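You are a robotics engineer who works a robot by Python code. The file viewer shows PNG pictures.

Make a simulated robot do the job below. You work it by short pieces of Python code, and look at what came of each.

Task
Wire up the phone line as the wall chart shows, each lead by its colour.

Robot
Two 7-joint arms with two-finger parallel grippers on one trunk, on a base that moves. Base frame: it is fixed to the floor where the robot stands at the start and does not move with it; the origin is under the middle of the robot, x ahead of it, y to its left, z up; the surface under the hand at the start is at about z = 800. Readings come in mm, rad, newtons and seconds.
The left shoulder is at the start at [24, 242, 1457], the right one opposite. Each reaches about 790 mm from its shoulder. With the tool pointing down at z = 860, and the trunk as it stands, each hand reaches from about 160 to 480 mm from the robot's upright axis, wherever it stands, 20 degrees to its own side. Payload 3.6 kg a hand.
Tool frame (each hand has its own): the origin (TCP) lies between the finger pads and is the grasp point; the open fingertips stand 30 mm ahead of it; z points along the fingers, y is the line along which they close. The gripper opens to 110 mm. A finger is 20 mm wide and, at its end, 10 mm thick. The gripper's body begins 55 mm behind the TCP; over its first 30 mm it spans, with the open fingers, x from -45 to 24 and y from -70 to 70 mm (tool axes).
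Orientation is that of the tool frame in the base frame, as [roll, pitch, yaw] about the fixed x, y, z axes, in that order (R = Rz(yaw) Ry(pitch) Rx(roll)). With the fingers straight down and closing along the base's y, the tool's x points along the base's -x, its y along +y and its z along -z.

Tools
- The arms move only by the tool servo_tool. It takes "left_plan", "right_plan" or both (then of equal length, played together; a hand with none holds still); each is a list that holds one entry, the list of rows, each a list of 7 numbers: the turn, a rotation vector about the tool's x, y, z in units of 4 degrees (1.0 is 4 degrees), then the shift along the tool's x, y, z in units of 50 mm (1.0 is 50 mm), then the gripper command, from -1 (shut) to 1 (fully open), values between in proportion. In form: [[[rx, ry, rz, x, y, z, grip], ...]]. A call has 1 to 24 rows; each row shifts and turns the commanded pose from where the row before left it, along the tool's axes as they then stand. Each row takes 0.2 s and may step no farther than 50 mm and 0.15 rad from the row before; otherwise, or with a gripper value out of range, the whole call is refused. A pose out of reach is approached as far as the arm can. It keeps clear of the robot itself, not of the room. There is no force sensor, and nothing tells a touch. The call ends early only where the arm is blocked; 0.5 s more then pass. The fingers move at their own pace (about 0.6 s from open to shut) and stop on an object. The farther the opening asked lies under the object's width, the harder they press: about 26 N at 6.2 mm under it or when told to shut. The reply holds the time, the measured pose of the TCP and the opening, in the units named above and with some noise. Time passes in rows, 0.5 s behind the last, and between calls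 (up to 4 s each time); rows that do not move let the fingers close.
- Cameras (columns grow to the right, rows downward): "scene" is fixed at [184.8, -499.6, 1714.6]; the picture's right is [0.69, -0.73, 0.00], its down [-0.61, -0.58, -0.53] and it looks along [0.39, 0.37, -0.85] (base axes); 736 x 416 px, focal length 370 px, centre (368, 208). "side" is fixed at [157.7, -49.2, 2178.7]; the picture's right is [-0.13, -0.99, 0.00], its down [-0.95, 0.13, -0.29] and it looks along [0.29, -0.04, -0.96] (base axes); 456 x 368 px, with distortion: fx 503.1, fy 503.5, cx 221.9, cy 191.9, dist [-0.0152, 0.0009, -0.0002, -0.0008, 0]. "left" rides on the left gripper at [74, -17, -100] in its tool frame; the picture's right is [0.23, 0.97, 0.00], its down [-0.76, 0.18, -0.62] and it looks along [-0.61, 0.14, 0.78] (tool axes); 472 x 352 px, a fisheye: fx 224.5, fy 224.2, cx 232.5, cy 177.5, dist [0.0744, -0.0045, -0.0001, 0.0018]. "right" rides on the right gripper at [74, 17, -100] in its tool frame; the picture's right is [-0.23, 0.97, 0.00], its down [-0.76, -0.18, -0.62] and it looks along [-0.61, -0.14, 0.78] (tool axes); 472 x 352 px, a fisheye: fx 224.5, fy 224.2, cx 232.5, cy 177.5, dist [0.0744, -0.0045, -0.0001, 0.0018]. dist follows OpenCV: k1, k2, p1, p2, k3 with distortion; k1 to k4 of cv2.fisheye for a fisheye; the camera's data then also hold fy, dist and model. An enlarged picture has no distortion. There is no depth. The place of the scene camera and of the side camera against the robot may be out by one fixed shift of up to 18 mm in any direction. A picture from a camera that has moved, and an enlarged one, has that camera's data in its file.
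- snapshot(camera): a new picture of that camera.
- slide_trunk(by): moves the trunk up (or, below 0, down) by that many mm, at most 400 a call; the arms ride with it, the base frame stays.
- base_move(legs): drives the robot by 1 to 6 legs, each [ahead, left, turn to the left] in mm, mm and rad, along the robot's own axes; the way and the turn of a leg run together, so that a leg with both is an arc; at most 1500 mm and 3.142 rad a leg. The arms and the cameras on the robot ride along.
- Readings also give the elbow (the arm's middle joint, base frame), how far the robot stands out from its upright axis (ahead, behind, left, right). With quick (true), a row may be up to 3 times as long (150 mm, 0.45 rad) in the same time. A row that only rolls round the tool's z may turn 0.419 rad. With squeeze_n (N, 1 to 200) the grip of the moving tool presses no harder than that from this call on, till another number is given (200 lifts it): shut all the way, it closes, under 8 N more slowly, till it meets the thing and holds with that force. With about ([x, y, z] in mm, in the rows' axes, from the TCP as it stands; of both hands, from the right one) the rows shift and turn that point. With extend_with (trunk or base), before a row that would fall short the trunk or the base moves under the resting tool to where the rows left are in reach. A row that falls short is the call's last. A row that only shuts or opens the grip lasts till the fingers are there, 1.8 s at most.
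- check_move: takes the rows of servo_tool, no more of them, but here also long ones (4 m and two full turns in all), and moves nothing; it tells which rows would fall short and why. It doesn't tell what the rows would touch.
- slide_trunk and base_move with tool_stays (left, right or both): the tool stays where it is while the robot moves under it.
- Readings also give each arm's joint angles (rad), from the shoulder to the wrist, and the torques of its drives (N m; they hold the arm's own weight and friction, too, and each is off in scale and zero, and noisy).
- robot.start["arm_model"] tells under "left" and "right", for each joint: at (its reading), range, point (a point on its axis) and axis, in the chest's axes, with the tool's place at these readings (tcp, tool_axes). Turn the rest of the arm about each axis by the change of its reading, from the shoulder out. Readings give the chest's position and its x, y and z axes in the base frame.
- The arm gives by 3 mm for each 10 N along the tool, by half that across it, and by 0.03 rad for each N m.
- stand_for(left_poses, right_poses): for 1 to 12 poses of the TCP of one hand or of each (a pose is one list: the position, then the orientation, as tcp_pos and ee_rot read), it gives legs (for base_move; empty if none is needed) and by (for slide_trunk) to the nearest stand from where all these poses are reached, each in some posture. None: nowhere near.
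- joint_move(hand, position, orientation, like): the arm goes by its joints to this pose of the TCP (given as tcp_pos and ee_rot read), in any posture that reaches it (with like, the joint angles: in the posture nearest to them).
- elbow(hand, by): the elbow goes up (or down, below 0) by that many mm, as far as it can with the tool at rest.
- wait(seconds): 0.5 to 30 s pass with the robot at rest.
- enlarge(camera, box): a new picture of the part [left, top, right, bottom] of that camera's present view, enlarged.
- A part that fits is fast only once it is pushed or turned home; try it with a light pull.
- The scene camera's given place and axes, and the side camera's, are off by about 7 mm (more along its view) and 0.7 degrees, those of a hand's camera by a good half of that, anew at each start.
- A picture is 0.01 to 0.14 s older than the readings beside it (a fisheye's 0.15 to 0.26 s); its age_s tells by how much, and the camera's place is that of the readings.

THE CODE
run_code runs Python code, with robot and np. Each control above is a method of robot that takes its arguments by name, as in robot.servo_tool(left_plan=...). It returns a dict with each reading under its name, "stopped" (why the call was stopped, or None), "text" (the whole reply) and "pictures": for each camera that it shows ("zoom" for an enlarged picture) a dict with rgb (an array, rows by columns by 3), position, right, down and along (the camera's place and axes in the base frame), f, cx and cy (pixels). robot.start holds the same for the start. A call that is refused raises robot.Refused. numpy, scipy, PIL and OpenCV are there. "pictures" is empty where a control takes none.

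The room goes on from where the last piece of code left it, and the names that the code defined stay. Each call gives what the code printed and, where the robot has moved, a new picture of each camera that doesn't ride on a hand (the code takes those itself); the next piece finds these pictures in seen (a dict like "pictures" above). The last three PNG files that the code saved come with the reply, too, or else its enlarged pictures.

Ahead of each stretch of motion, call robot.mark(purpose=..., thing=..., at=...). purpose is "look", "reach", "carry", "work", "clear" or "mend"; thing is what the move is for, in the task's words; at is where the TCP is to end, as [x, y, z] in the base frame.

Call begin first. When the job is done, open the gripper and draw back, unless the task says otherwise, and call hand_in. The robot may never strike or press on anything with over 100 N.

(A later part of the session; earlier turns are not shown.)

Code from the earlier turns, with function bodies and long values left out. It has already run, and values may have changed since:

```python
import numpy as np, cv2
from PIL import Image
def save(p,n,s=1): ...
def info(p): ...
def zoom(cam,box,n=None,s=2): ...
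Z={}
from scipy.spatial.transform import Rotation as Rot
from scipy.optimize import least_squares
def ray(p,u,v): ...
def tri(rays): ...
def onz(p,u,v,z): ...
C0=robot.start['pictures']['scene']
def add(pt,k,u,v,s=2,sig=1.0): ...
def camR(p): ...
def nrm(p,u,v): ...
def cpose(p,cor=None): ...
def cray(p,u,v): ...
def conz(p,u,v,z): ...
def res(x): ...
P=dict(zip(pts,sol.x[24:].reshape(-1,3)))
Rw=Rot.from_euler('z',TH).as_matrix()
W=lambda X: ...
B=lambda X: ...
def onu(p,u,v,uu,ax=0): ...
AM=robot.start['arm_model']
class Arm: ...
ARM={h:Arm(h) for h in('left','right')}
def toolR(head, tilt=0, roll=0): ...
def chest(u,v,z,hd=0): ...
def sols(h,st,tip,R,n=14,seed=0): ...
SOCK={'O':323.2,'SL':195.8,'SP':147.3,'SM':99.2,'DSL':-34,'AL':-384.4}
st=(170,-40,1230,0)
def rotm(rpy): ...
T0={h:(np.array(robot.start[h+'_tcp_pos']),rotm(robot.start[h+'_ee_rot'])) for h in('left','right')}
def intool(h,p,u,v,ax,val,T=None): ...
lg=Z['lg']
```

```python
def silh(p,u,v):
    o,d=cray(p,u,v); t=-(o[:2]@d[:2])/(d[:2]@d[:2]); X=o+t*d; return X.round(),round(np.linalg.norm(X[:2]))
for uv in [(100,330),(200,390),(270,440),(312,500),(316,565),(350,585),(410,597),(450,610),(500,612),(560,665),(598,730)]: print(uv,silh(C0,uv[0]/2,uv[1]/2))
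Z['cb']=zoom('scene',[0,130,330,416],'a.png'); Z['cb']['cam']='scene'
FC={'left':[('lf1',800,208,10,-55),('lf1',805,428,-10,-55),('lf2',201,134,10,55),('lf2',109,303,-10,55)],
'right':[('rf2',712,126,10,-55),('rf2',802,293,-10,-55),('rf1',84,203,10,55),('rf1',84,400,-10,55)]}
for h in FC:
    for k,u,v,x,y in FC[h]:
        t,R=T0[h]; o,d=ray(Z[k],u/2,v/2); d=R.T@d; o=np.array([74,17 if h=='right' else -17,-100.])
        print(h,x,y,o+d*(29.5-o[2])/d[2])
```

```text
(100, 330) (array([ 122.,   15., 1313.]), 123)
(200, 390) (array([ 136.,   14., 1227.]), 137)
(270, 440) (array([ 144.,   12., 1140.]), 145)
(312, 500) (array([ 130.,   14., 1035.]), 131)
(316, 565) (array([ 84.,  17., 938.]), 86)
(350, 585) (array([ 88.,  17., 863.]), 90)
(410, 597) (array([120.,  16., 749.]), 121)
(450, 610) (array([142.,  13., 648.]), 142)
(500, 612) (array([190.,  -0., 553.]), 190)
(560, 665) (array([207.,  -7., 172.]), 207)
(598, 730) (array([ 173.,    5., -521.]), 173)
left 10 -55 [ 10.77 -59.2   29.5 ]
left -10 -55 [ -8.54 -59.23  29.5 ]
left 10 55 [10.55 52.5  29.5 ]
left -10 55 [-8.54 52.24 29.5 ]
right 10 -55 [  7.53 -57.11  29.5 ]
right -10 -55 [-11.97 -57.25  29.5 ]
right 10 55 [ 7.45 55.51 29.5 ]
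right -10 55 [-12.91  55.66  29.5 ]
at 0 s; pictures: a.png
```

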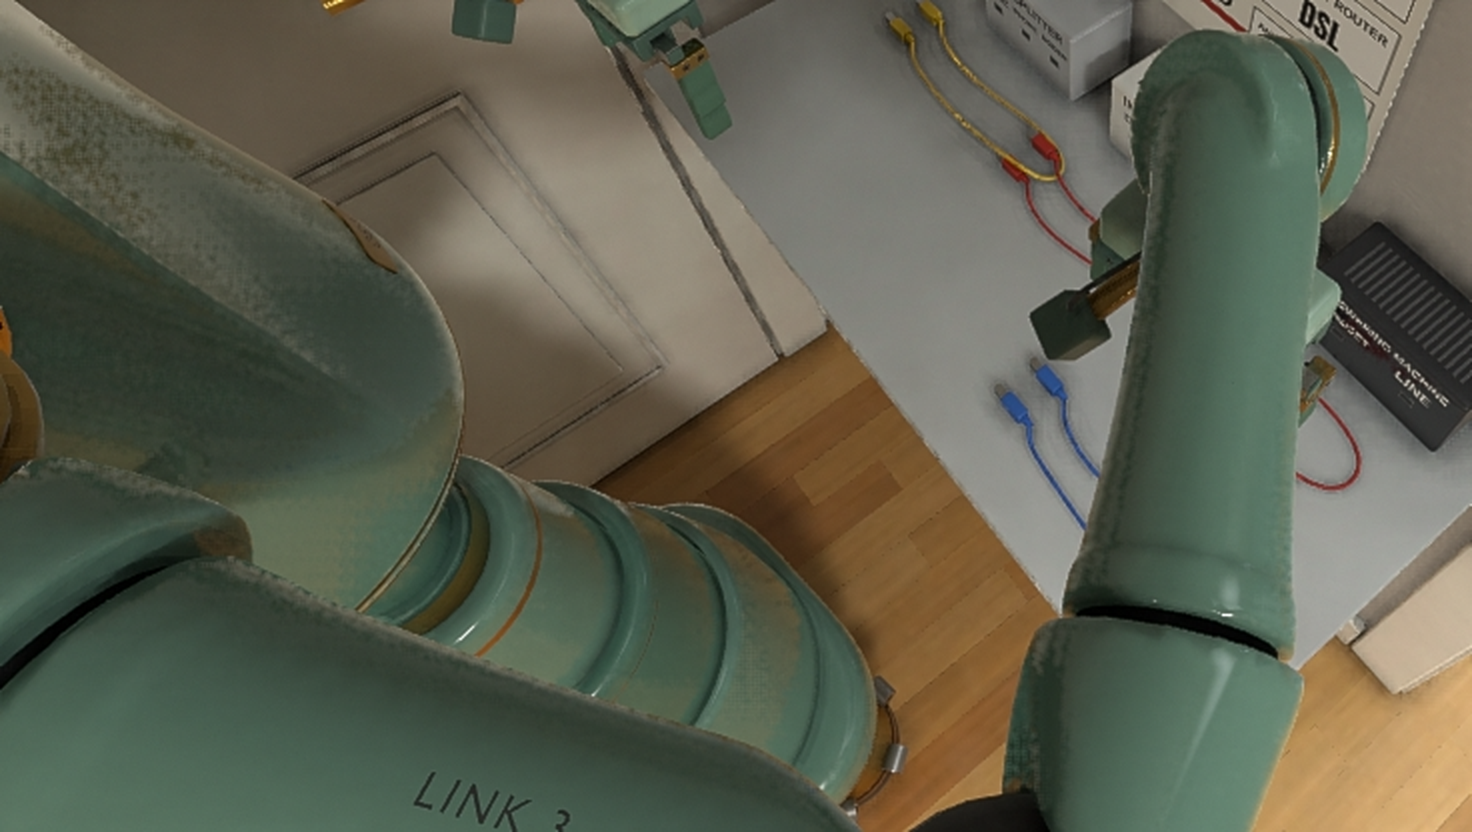

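```python
def ik_sw(h,st,tip,R,sw,q0):
    # sw: elbow swivel, 0 = down, 90 = outward
    c,Rc=chest(*st); A=ARM[h]; p=Rc.T@(np.array(tip)-R[:,2]*24-c); Rt=Rc.T@R; sg=1 if h=='left' else -1
    def f(q):
        x,Rq,ps,axs=A.fk(q,True); s=ps[1]; w=ps[5]; n=(w-s)/np.linalg.norm(w-s)
        dn=np.array([0,0,-1.])+n*n[2]; dn/=np.linalg.norm(dn); out=sg*np.cross(dn,n)*-1
        e=ps[3]-s; a=np.arctan2(e@out,e@dn)
        return np.r_[(x-p)/300,cv2.Rodrigues(Rt@Rq.T)[0].ravel(),a-np.radians(sw)]
    s=least_squares(f,q0,max_nfev=40); ps=A.fk(s.x,True)[2]
    return s.x,np.linalg.norm(s.fun)*300,Rc@ps[3]+c
q1=np.array([1.0,0.3,-1.3,1.3,1.65,-1.75,1.8]); q2=np.array([1.0,0.3,-1.3,1.3,-2.4,1.7,-1.8])
st=(185,-70,1230,0)
for n in ['Yf','Rn','Bn','O','SL','DSL']:
    tip,R=((690,SOCK[n],845),toolR(0,0)) if n in SOCK else (W(P[n]),toolR(90,0))
    for sw in (30,50,70,90):
        a=ik_sw('left',st,tip,R,sw,q1); b=ik_sw('left',st,tip,R,sw,q2)
        print(n,sw,a[2].round(),a[0],round(a[1]),b[0][4:],round(b[1]))
for n in ['Rf','AL']:
    tip,R=((690,SOCK[n],845),toolR(0,0)) if n in SOCK else (W(P[n]),toolR(90,0))
    for sw in (30,50,70):
        a=ik_sw('right',st,tip,R,sw,q1*[1,1,1,1,1,1,0]); print(n,sw,a[2].round(),a[0],round(a[1]))
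```

```text
Yf 30 [375. 291. 992.] [ 0.52  0.41 -0.24  1.34  1.27 -2.21  2.48] 0 [-3.44  2.21 -2.23] 0
Yf 50 [ 381.  336. 1025.] [ 0.61  0.6  -0.57  1.34  1.44 -2.    2.54] 0 [-3.03  2.   -1.93] 0
Yf 70 [ 395.  368. 1070.] [ 0.8   0.75 -0.97  1.34  1.58 -1.75  2.56] 0 [-2.64  1.75 -1.67] 0
Yf 90 [ 415.  382. 1121.] [ 1.08  0.83 -1.45  1.34  1.72 -1.49  2.54] 0 [-2.28  1.48 -1.46] 0
Rn 30 [380. 215. 971.] [ 0.52  0.2  -0.69  1.57  1.34 -2.33  3.14] 0 [-3.53  2.33 -1.72] 0
Rn 50 [ 414.  258. 1009.] [ 0.7   0.36 -1.    1.57  1.47 -2.09  3.2 ] 0 [-3.09  2.09 -1.36] 0
Rn 70 [ 449.  282. 1060.] [ 0.94  0.45 -1.35  1.57  1.57 -1.81  3.22] 0 [-2.7   1.81 -1.05] 0
Rn 90 [ 481.  284. 1119.] [ 1.21  0.46 -1.72  1.57  1.66 -1.5   3.21] 0 [-2.36  1.5  -0.81] 0
Bn 30 [371. 108. 969.] [ 0.53 -0.12 -1.24  1.59  1.34 -2.34  3.78] 0 [-3.54  2.34 -1.1 ] 0
Bn 50 [ 424.  123. 1007.] [ 0.77 -0.07 -1.47  1.59  1.47 -2.1   3.84] 0 [-3.1   2.1  -0.73] 0
Bn 70 [ 467.  121. 1059.] [ 1.01 -0.07 -1.71  1.59  1.56 -1.81  3.86] 0 [-2.72  1.81 -0.42] 0
Bn 90 [ 494.  104. 1118.] [ 1.24 -0.13 -1.94  1.59  1.65 -1.51  3.85] 0 [-2.37  1.51 -0.17] 0
O 30 [ 403.  308. 1024.] [ 0.66  0.47 -0.21  1.18  1.3  -2.23  0.79] 0 [-3.43  2.23 -3.94] 0
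O 50 [ 401.  347. 1054.] [ 0.74  0.64 -0.54  1.18  1.5  -2.04  0.84] 0 [-3.    2.04 -3.67] 0
O 70 [ 407.  374. 1095.] [ 0.91  0.78 -0.95  1.18  1.67 -1.8   0.83] 0 [-2.6   1.8  -3.44] 0
O 90 [ 420.  387. 1141.] [ 1.16  0.85 -1.43  1.18  1.84 -1.55  0.79] 0 [-2.22  1.55 -3.26] 0
SL 30 [ 413.  262. 1009.] [ 0.66  0.33 -0.4   1.32  1.36 -2.32  1.14] 0 [-3.48  2.32 -3.71] 0
SL 50 [ 423.  306. 1043.] [ 0.78  0.5  -0.73  1.32  1.53 -2.1   1.18] 0 [-3.04  2.1  -3.39] 0
SL 70 [ 437.  334. 1088.] [ 0.98  0.63 -1.11  1.32  1.67 -1.84  1.17] 0 [-2.63  1.83 -3.13] 0
SL 90 [ 455.  345. 1140.] [ 1.23  0.68 -1.55  1.32  1.81 -1.56  1.13] 0 [-2.25  1.56 -2.93] 0
DSL 30 [ 455.  134. 1038.] [ 0.85 -0.06 -0.74  1.04  1.24 -2.15  1.41] 0 [-3.39  2.15 -3.22] 0
DSL 50 [ 476.  161. 1064.] [ 0.98  0.04 -1.05  1.04  1.47 -1.98  1.46] 0 [-2.98  1.98 -2.98] 0
DSL 70 [ 495.  176. 1100.] [ 1.13  0.1  -1.36  1.04  1.66 -1.78  1.47] 0 [-2.58  1.78 -2.78] 0
DSL 90 [ 510.  178. 1140.] [ 1.3   0.11 -1.69  1.04  1.86 -1.55  1.43] 0 [-2.2   1.55 -2.63] 0
Rf 30 [ 439. -148. 1093.] [ 0.97 -0.48 -0.88  0.44  1.   -1.7  -0.26] 0
Rf 50 [ 448. -154. 1100.] [ 1.04 -0.44 -1.19  0.44  1.31 -1.64 -0.22] 0
Rf 70 [ 455. -157. 1110.] [ 1.12 -0.42 -1.5   0.44  1.6  -1.55 -0.21] 0
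AL 30 [ 407. -421. 1012.] [ 0.65  0.39 -0.32  1.29  1.35 -2.3   1.02] 0
AL 50 [ 412. -464. 1045.] [ 0.76  0.57 -0.65  1.29  1.52 -2.08  1.06] 0
AL 70 [ 423. -493. 1090.] [ 0.94  0.7  -1.05  1.29  1.67 -1.83  1.05] 0
at 0 s; pictures: none, as the robot has not moved
```

```python
qr=np.array([1.0,0.3,-1.3,1.3,1.65,-1.75,0.8])
for st in [(190,20,1250,30),(190,40,1250,38),(180,60,1270,40)]:
    c,Rc=chest(*st); print(st,'Rsh',(Rc@ARM['right'].pt[1]+c).round(),'Lsh',(Rc@ARM['left'].pt[1]+c).round())
    for n in ['Rf','Yn','Yf','Bf','Bn','O','SL','DSL','AL']:
        tip,R=((690,SOCK[n],845),toolR(0,0)) if n in SOCK else (W(P[n]),toolR(90,0))
        for sw in (65,):
            a=ik_sw('right',st,tip,R,sw,qr); print('  ',n,sw,a[2].round(),a[0],round(a[1]))
def poseB(tip,R):
    p=B(np.array(tip)-R[:,2]*24); return list(map(float,p))+list(map(float,Rot.from_matrix(Rw@R).as_euler('xyz')))
allp=[poseB(*(((690,SOCK[n],845),toolR(0,0)) if n in SOCK else (W(P[n]),toolR(90,0)))) for n in ['Rf','Yn','Yf','Bf','Bn','O','SL','DSL','AL']]
print(robot.stand_for(right_poses=allp))
```

```text
(190, 20, 1250, 30) Rsh [ 332. -177. 1250.] Lsh [  91.  242. 1250.]
   Rf 65 [ 570. -235. 1054.] [ 0.69  0.65 -1.07  1.68  1.48 -1.85  0.4 ] 0
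   Yn 65 [ 542.   -1. 1097.] [ 1.04 -0.06 -1.35  0.79  1.5  -1.63  0.29] 0
   Yf 65 [ 527.   30. 1117.] [ 1.1  -0.17 -1.31  0.44  1.51 -1.53  0.02] 0
   Bf 65 [ 352. -419. 1052.] [-0.6   0.79 -0.11  2.39  1.15 -1.89  0.17] 0
   Bn 65 [ 327. -426. 1060.] [-0.71  0.77 -0.15  2.46  1.02 -1.86  0.2 ] 0
   O 65 [ 506.   66. 1155.] [ 1.22 -0.32 -1.29  0.19  1.54 -1.48  1.48] 35
   SL 65 [ 587.  -72. 1101.] [ 1.05  0.2  -1.24  1.03  1.57 -1.78  1.84] 0
   DSL 65 [ 559. -292. 1068.] [ 0.57  0.82 -0.8   1.75  1.59 -1.95  1.82] 0
   AL 65 [ 404. -426. 1074.] [-0.46  0.89  0.55  1.62  1.59 -1.92  0.85] 0
(190, 40, 1250, 38) Rsh [ 358. -135. 1250.] Lsh [  61.  246. 1250.]
   Rf 65 [ 576. -237. 1049.] [ 0.42  0.82 -0.8   1.85  1.45 -1.88  0.43] 0
   Yn 65 [ 590.  -16. 1076.] [ 0.96  0.24 -1.28  1.18  1.5  -1.74  0.51] 0
   Yf 65 [ 591.   -6. 1085.] [ 0.99  0.22 -1.24  1.01  1.5  -1.69  0.35] 0
   Bf 65 [ 289. -372. 1057.] [-0.9   0.46  0.26  2.43  1.08 -1.87 -0.12] 0
   Bn 65 [ 238. -359. 1067.] [-0.99  0.31  0.23  2.5   0.94 -1.83 -0.22] 0
   O 65 [ 558.   77. 1134.] [ 1.17 -0.05 -1.24  0.47  1.55 -1.62  1.66] 0
   SL 65 [ 620.  -84. 1085.] [ 0.93  0.48 -1.13  1.34  1.59 -1.86  2.  ] 0
   DSL 65 [ 556. -290. 1063.] [ 0.18  0.93 -0.4   1.9   1.57 -1.98  1.82] 0
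   AL 65 [ 401. -391. 1075.] [-0.69  0.75  0.87  1.62  1.59 -1.92  0.72] 0
(180, 60, 1270, 40) Rsh [ 354. -109. 1270.] Lsh [  44.  261. 1270.]
   Rf 65 [ 555. -230. 1062.] [ 0.26  0.84 -0.65  1.84  1.38 -1.82  0.32] 0
   Yn 65 [ 588.  -14. 1084.] [ 0.89  0.34 -1.24  1.23  1.46 -1.7   0.48] 0
   Yf 65 [ 590.   -4. 1092.] [ 0.93  0.31 -1.2   1.07  1.46 -1.66  0.32] 0
   Bf 65 [ 255. -329. 1071.] [-0.91  0.31  0.38  2.35  1.05 -1.8  -0.35] 0
   Bn 65 [ 200. -303. 1079.] [-0.98  0.13  0.38  2.41  0.93 -1.77 -0.48] 0
   O 65 [ 572.   69. 1133.] [ 1.1   0.1  -1.21  0.66  1.53 -1.63  1.72] 0
   SL 65 [ 612.  -81. 1094.] [ 0.85  0.56 -1.07  1.38  1.54 -1.82  1.95] 0
   DSL 65 [ 534. -277. 1076.] [ 0.02  0.92 -0.24  1.87  1.51 -1.92  1.7 ] 0
   AL 65 [ 403. -362. 1091.] [-0.68  0.73  0.89  1.48  1.54 -1.83  0.58] 0
{'stopped': None, 'text': 'legs: [[225.0, 75.0, 0.0], [0.0, 0.0, 0.524]]\nby: -200.0', 'legs': [[225.0, 75.0, 0.0], [0.0, 0.0, 0.524]], 'by': -200.0, 'pictures': {}}
at 0 s; pictures: scene, side
```

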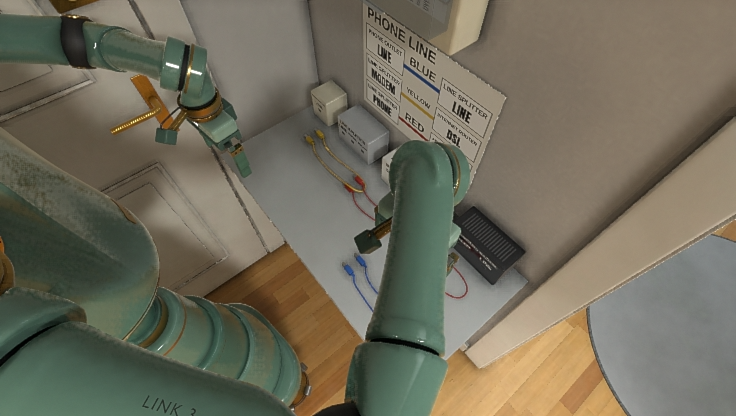

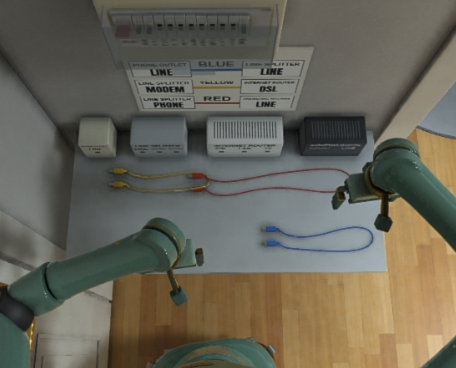

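```python
FLIP=np.diag([-1.,-1,1])
def swivel(h,q):
    x,Rq,ps,axs=ARM[h].fk(q,True); s=ps[1]; w=ps[5]; n=(w-s)/np.linalg.norm(w-s); sg=1 if h=='left' else -1
    dn=np.array([0,0,-1.])+n*n[2]; dn/=np.linalg.norm(dn); out=-sg*np.cross(dn,n); e=ps[3]-s
    return np.degrees(np.arctan2(e@out,e@dn))
print([swivel(h,ARM[h].at) for h in ARM])
for st in [(188,-92,1200,7.7)]:
    c,Rc=chest(*st); print(st,'Rsh',(Rc@ARM['right'].pt[1]+c).round(),'Lsh',(Rc@ARM['left'].pt[1]+c).round())
    for h,n,t,fl in [('right','Rf',0,0),('right','AL',0,0),('left','Yn',0,0),('left','SM',0,0),('left','Yf',0,0),('left','DSL',0,0),('left','Rn',0,0),('left','SP',0,0),('left','Bf',15,1),('left','SL',15,1),('left','Bn',15,1),('left','O',15,1)]:
        tip,R=((690,SOCK[n],845),toolR(0,t)) if n in SOCK else (W(P[n]),toolR(90,t))
        if fl: R=R@FLIP
        for sw in (50,75):
            q0=q1.copy(); q0[6]=0 if h=='right' else (1.8-3.14*fl)
            a=ik_sw(h,st,tip,R,sw,q0); print('  ',h,n,sw,a[2].round(),a[0],round(a[1]))
print(B((188,-92,0)))
```

```text
[np.float64(60.452673084217324), np.float64(81.66469762055809)]
(188, -92, 1200, 7.7) Rsh [ 245. -328. 1200.] Lsh [ 180.  151. 1200.]
   right Rf 50 [ 488. -199. 1051.] [ 1.02 -0.22 -1.15  0.82  1.41 -1.87  0.09] 0
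   right Rf 75 [ 509. -205. 1084.] [ 1.18 -0.19 -1.52  0.82  1.7  -1.67  0.1 ] 0
   right AL 50 [ 428. -497. 1010.] [ 0.6   0.7  -0.47  1.55  1.68 -2.28  1.31] 0
   right AL 75 [ 445. -537. 1079.] [ 0.89  0.92 -1.01  1.55  1.77 -1.87  1.24] 0
   left Yn 50 [ 341.  333. 1001.] [ 0.67  0.59 -0.63  1.44  1.54 -2.13  2.6 ] 0
   left Yn 75 [ 355.  373. 1064.] [ 0.94  0.76 -1.15  1.44  1.68 -1.77  2.59] 0
   left SM 50 [ 435.  234. 1037.] [ 0.97  0.23 -0.93  1.18  1.57 -2.12  1.29] 0
   left SM 75 [ 452.  261. 1090.] [ 1.19  0.33 -1.36  1.18  1.77 -1.81  1.26] 0
   left Yf 50 [ 376.  314. 1018.] [ 0.8   0.51 -0.7   1.21  1.49 -2.04  2.49] 0
   left Yf 75 [ 388.  347. 1071.] [ 1.04  0.65 -1.2   1.21  1.69 -1.73  2.48] 0
   left DSL 50 [ 459.  140. 1057.] [ 1.05 -0.07 -1.06  0.95  1.51 -2.02  1.39] 0
   left DSL 75 [ 476.  158. 1098.] [ 1.24 -0.01 -1.45  0.95  1.77 -1.77  1.38] 0
   left Rn 50 [398. 241. 994.] [ 0.8   0.27 -1.04  1.53  1.56 -2.16  3.17] 0
   left Rn 75 [ 434.  271. 1060.] [ 1.09  0.37 -1.46  1.53  1.67 -1.79  3.15] 0
   left SP 50 [ 424.  260. 1036.] [ 0.95  0.31 -0.88  1.2   1.57 -2.13  1.21] 0
   left SP 75 [ 439.  289. 1090.] [ 1.18  0.42 -1.33  1.2   1.77 -1.81  1.18] 0
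   left Bf 50 [ 410.   59. 1008.] [ 0.84 -0.31 -1.45  1.28  1.71 -2.49  0.76] 0
   left Bf 75 [ 448.   62. 1064.] [ 1.1  -0.31 -1.73  1.28  1.85 -2.11  0.67] 0
   left SL 50 [ 372.  310. 1010.] [ 0.78  0.5  -0.76  1.49  1.32 -1.88 -2.07] 0
   left SL 75 [ 390.  348. 1076.] [ 1.06  0.65 -1.25  1.49  1.47 -1.57 -2.  ] 0
   left Bn 50 [404.  65. 998.] [ 0.81 -0.28 -1.51  1.41  1.81 -2.57  0.95] 0
   left Bn 75 [ 447.   65. 1059.] [ 1.09 -0.3  -1.77  1.41  1.88 -2.14  0.83] 0
   left O 50 [ 348.  348. 1022.] [ 0.74  0.64 -0.58  1.33  1.36 -1.79 -2.43] 0
   left O 75 [ 353.  384. 1082.] [ 1.    0.81 -1.1   1.33  1.53 -1.49 -2.39] 0
[ 173.92 -116.45    0.  ]
at 0 s; pictures: none, as the robot has not moved
```

```python
KEYS=['clock','left_tcp_pos','right_tcp_pos']
LAST={}
def show(r):
    LAST.update({k:v for k,v in r.items() if k not in('pictures','text')})
    print('t',r.get('clock'),'stopped:',r['stopped'],'base',r.get('robot x, y, heading'),'chest',r.get('chest position'))
    for h in('left','right'):
        if h+'_tcp_pos' in r:
            R=Rw.T@rotm(r[h+'_ee_rot']); E=Rot.from_matrix(R@np.diag([-1.,1,-1])).as_euler('xyz',degrees=True)
            q=np.array(r[h+'_joint angles'])
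            print(' ',h,'tcp',W(r[h+'_tcp_pos']),'rpy',E,'open',r[h+'_opening'],'elbow',W(r[h+'_elbow']).round(),'sw',round(swivel(h,q)),'q',q)
    return r
def mark(purpose,thing,atW): robot.mark(purpose=purpose,thing=thing,at=[float(round(x,1)) for x in B(atW)])
mark('reach','red lead',(646,42,837))
b=B((195,-110,0))
r=show(robot.base_move(legs=[[float(b[0]),float(b[1]),0.0]])); print(r['text'])
```

```text
t 3.0 stopped: None base [182.0, -140.2, 0.002] chest [185.2, -142.1, 1457.7]
  left tcp [ 538.82  -35.14 1143.1 ] rpy [ 0.02 -0.06  7.7 ] open 109.9 elbow [ 430.  228. 1287.] sw 60 q [ 0.95  0.31 -1.28  1.87  1.82 -2.26  2.22]
  right tcp [ 665.59 -440.48 1176.8 ] rpy [0.02 0.11 7.7 ] open 109.9 elbow [ 425. -603. 1380.] sw 82 q [ 0.98  1.13 -1.07  1.75  1.92 -1.89  1.16]
clock: 3.0
left_tcp_pos: [529.2, -107.3, 1143.1]
left_ee_rot: [-3.142, 0.001, 3.141]
left_opening: 109.9
left_joint angles: [0.951, 0.309, -1.278, 1.871, 1.822, -2.257, 2.218]
left_joint torques: [12.83, -2.62, 5.82, 2.65, -0.15, -0.25, -0.03]
left_elbow: [456.6, 168.3, 1286.6]
right_tcp_pos: [600.3, -526.0, 1176.8]
right_ee_rot: [-3.142, -0.002, 3.141]
right_opening: 109.9
right_joint angles: [0.976, 1.131, -1.073, 1.751, 1.923, -1.888, 1.162]
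right_joint torques: [10.79, 5.81, 5.03, 1.35, -0.03, 0.22, 0.05]
right_elbow: [339.8, -654.2, 1379.9]
trunk travel left (down, up): [-570.0, 193.0]
robot x, y, heading: [182.0, -140.2, 0.002]
stands out: [477.0, 302.0, 371.0, 586.0]
chest position: [185.2, -142.1, 1457.7]
chest axes: [[0.9999, 0.0001, -0.0119], [-0.0001, 1.0, 0.0004], [0.0119, -0.0004, 0.9999]]
at 3 s; pictures: scene, side
```

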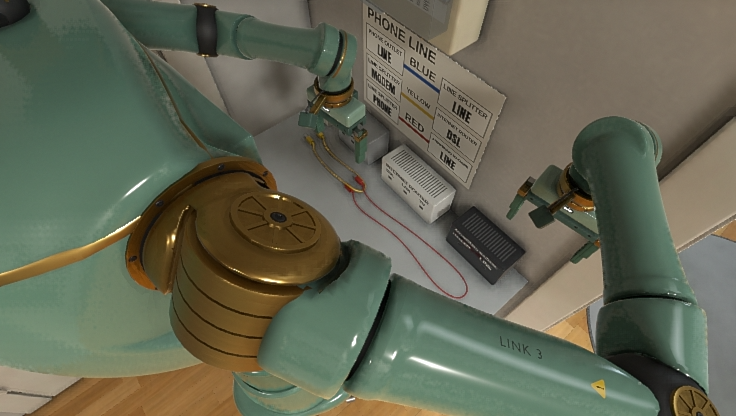

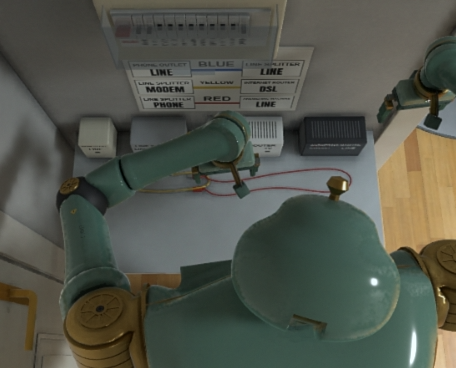

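```python
import itertools
CNT=itertools.count()
def proj(p,X,cor=None):
    o,R=cpose(p,cor); d=(np.atleast_2d(X)-o)@R; xy=d[:,:2]/d[:,2:]
    if p.get('model')=='fisheye':
        xy=cv2.fisheye.distortPoints(xy[None].astype(float),np.eye(3),np.array(p['dist'],float))[0]
    elif p.get('model')=='radial':
        xy=cv2.projectPoints(d.astype(float),np.zeros(3),np.zeros(3),np.eye(3),np.array(p['dist'],float))[0][:,0]
    uv=xy*[p['f'],p.get('fy',p['f'])]+[p['cx'],p['cy']]
    return uv if np.ndim(X)>1 else uv[0]
def snap(cam):
    p=robot.snapshot(camera=cam)['pictures'][cam]; p['cam']=cam; return p
def zoomat(cam,X,half=None,s=None):
    s=s or snap(cam); u,v=proj(s,X); H,Wd=s['rgb'].shape[:2]
    hw,hh={'side':(38,31),'scene':(61,34),'left':(40,40),'right':(40,40)}[cam]
    if half: hh=half*hh/hw; hw=half
    l=np.clip(u-hw,0,Wd-2*hw); t=np.clip(v-hh,0,H-2*hh)
    p=zoom(cam,[l,t,l+2*hw,t+2*hh]); p['cam']=cam; k='z%d'%next(CNT); Z[k]=p; p['key']=k; return p
def montage(ims,n,cols=3,s=1):
    ims=[i['rgb'] if isinstance(i,dict) else i for i in ims]
    h=max(i.shape[0] for i in ims); w=max(i.shape[1] for i in ims); rows=(len(ims)+cols-1)//cols
    M=np.zeros((rows*h,min(cols,len(ims))*w,3),np.uint8)
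    for j,i in enumerate(ims): M[j//cols*h:j//cols*h+i.shape[0],j%cols*w:j%cols*w+i.shape[1]]=i
    im=Image.fromarray(M)
    if s!=1: im=im.resize((int(im.width*s),int(im.height*s)),Image.LANCZOS)
    im.save(n)
L1=snap('left');R1=snap('right'); montage([L1,R1],'a.png',2,2)
print(info(L1),info(R1))
cA=zoomat('scene',B((706,-345,845))); cR=zoomat('scene',B((706,-110,845)))
save(cA,'b.png',2); save(cR,'c.png',2)
```

```text
{'position': array([ 454.9, -124.6, 1240.7]), 'right': array([-0.23,  0.97,  0.  ]), 'down': array([0.76, 0.18, 0.62]), 'along': array([ 0.61,  0.14, -0.78]), 'f': 224.5, 'cx': 232.5, 'cy': 177.5, 'fy': 224.2, 'dist': array([ 0.07, -0.  , -0.  ,  0.  ]), 'model': 'fisheye', 'age_s': 0.221, 'cam': 'left'} {'position': array([ 527.6, -509.5, 1276.9]), 'right': array([ 0.23,  0.97, -0.  ]), 'down': array([ 0.76, -0.18,  0.62]), 'along': array([ 0.61, -0.14, -0.78]), 'f': 224.5, 'cx': 232.5, 'cy': 177.5, 'fy': 224.2, 'dist': array([ 0.07, -0.  , -0.  ,  0.  ]), 'model': 'fisheye', 'age_s': 0.217, 'cam': 'right'}
at 3 s; pictures: a.png, b.png, c.png
```

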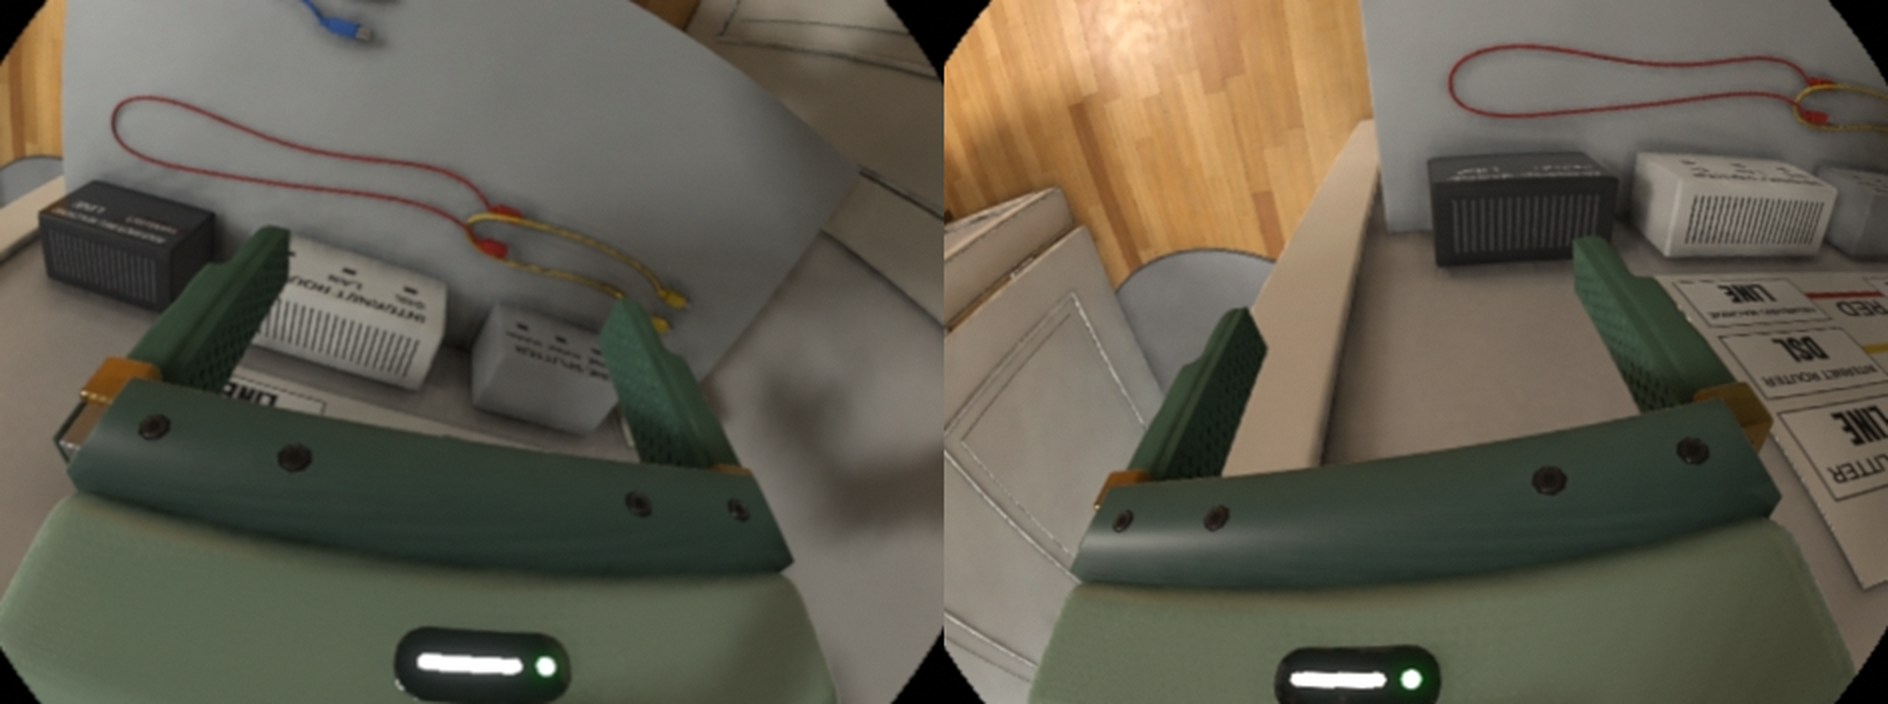

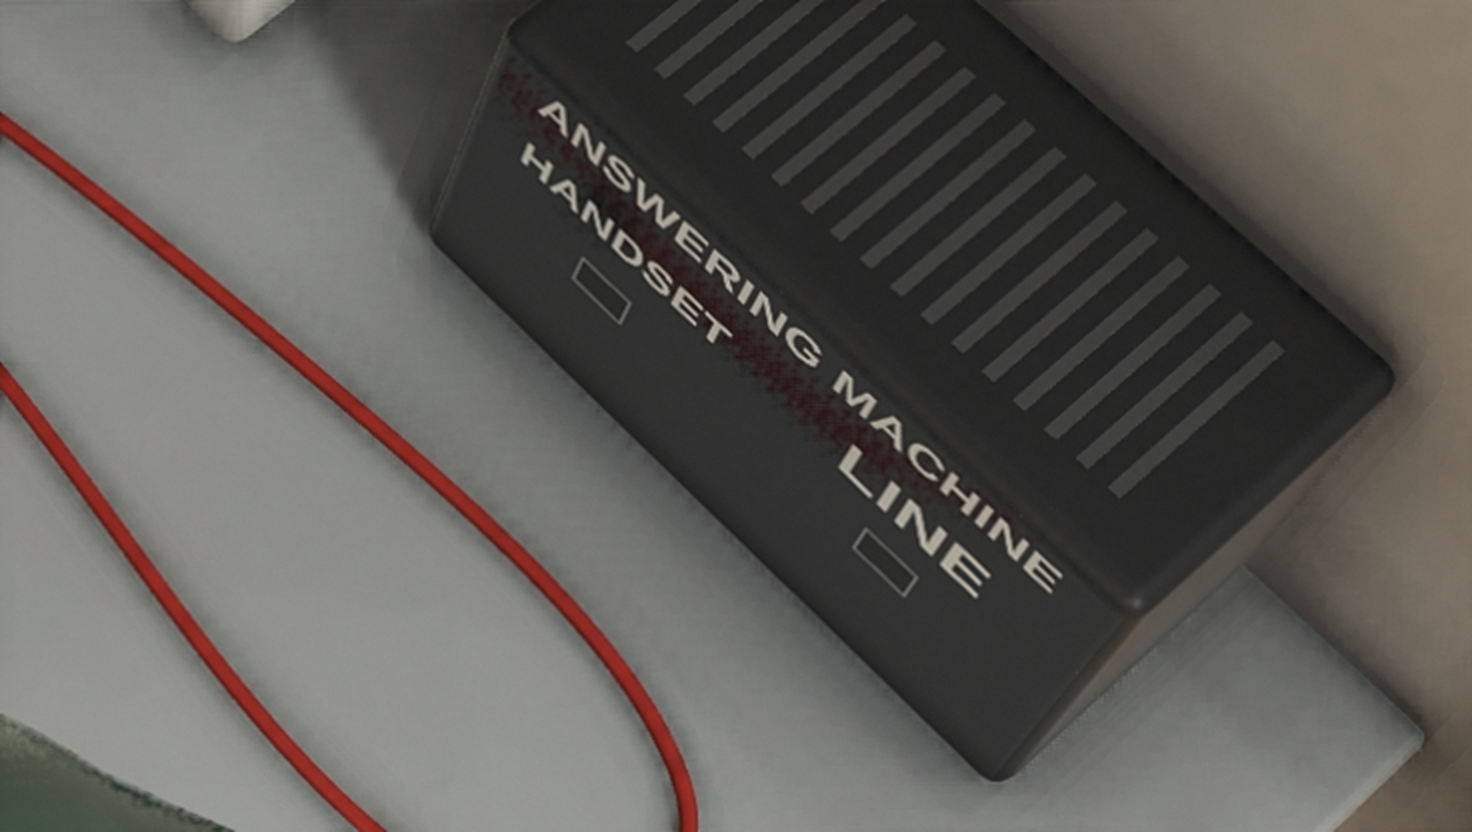

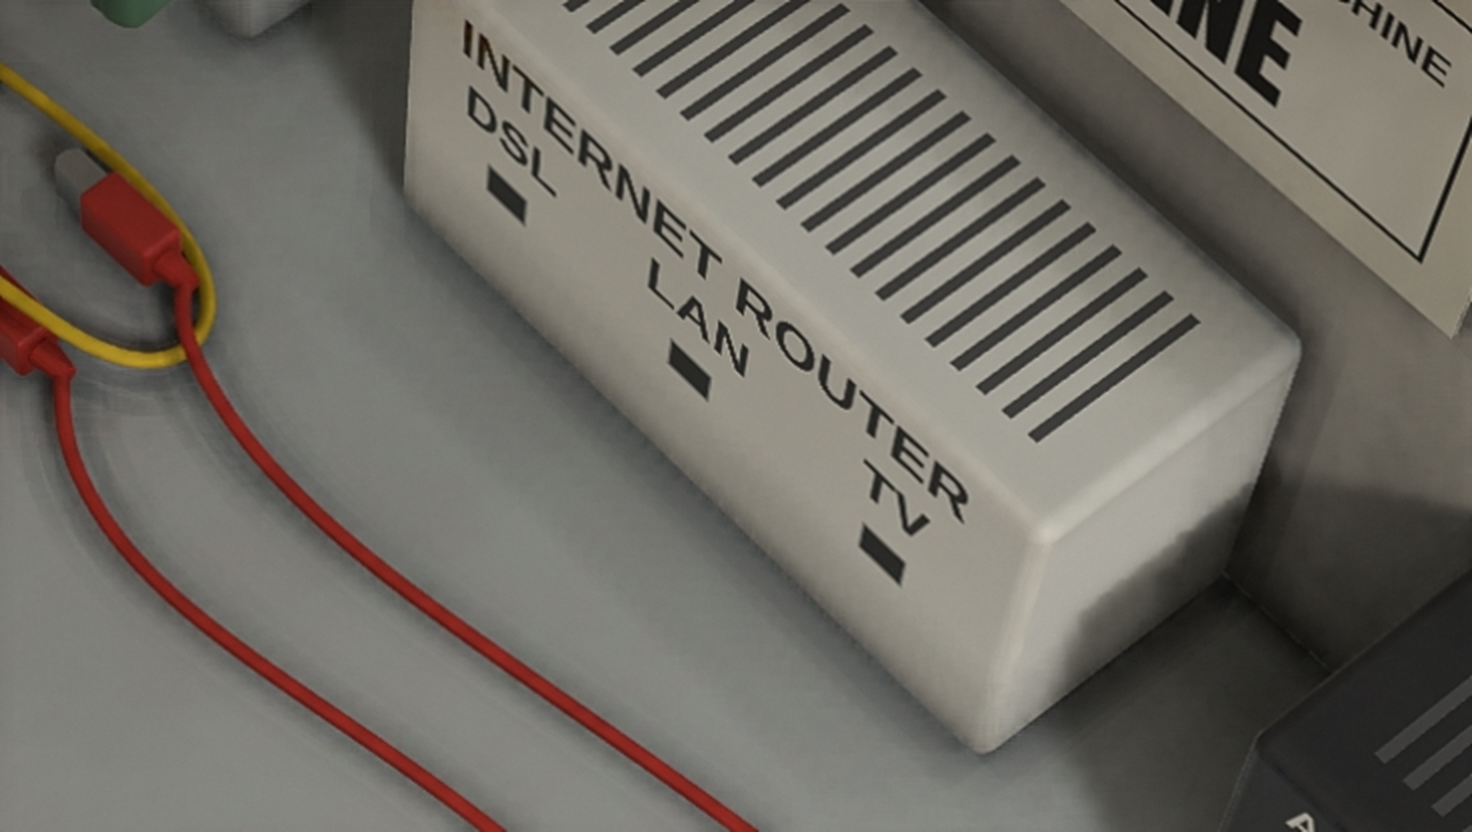

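```python
UF=706.2
def rect(p,v0,v1,z0,z1,res=0.2,uf=None,pose=None):
    vs=np.arange(v0,v1-1e-9,-res); zs=np.arange(z0,z1-1e-9,-res); V,Zz=np.meshgrid(vs,zs)
    X=np.stack([np.full(V.size,uf or UF),V.ravel(),Zz.ravel()],1)@Rw.T
    uv=proj(p,X).reshape(*V.shape,2).astype(np.float32)-0.5
    im=cv2.remap(p['rgb'],uv[...,0],uv[...,1],cv2.INTER_CUBIC)
    H,Wd=p['rgb'].shape[:2]; ok=(uv[...,0]>1)&(uv[...,0]<Wd-2)&(uv[...,1]>1)&(uv[...,1]<H-2)
    return im,ok
ims=[rect(Z['c1'],375,60,912,796,0.2)[0],rect(cR,20,-295,912,796,0.2)[0],rect(cA,-190,-505,912,796,0.2)[0]]
montage(ims,'a.png',1)
lz=[zoomat('left',B((706,v,850)),s=L1) for v in(130,-70)]+[zoomat('left',B((646,42,808)),s=L1)]
rz=[zoomat('right',B((706,v,850)),s=R1) for v in(-345,-100)]+[zoomat('right',B((646,42,808)),s=R1)]
montage(lz+rz,'b.png',3,1.3)
```

```text
at 3 s; pictures: a.png, b.png
```

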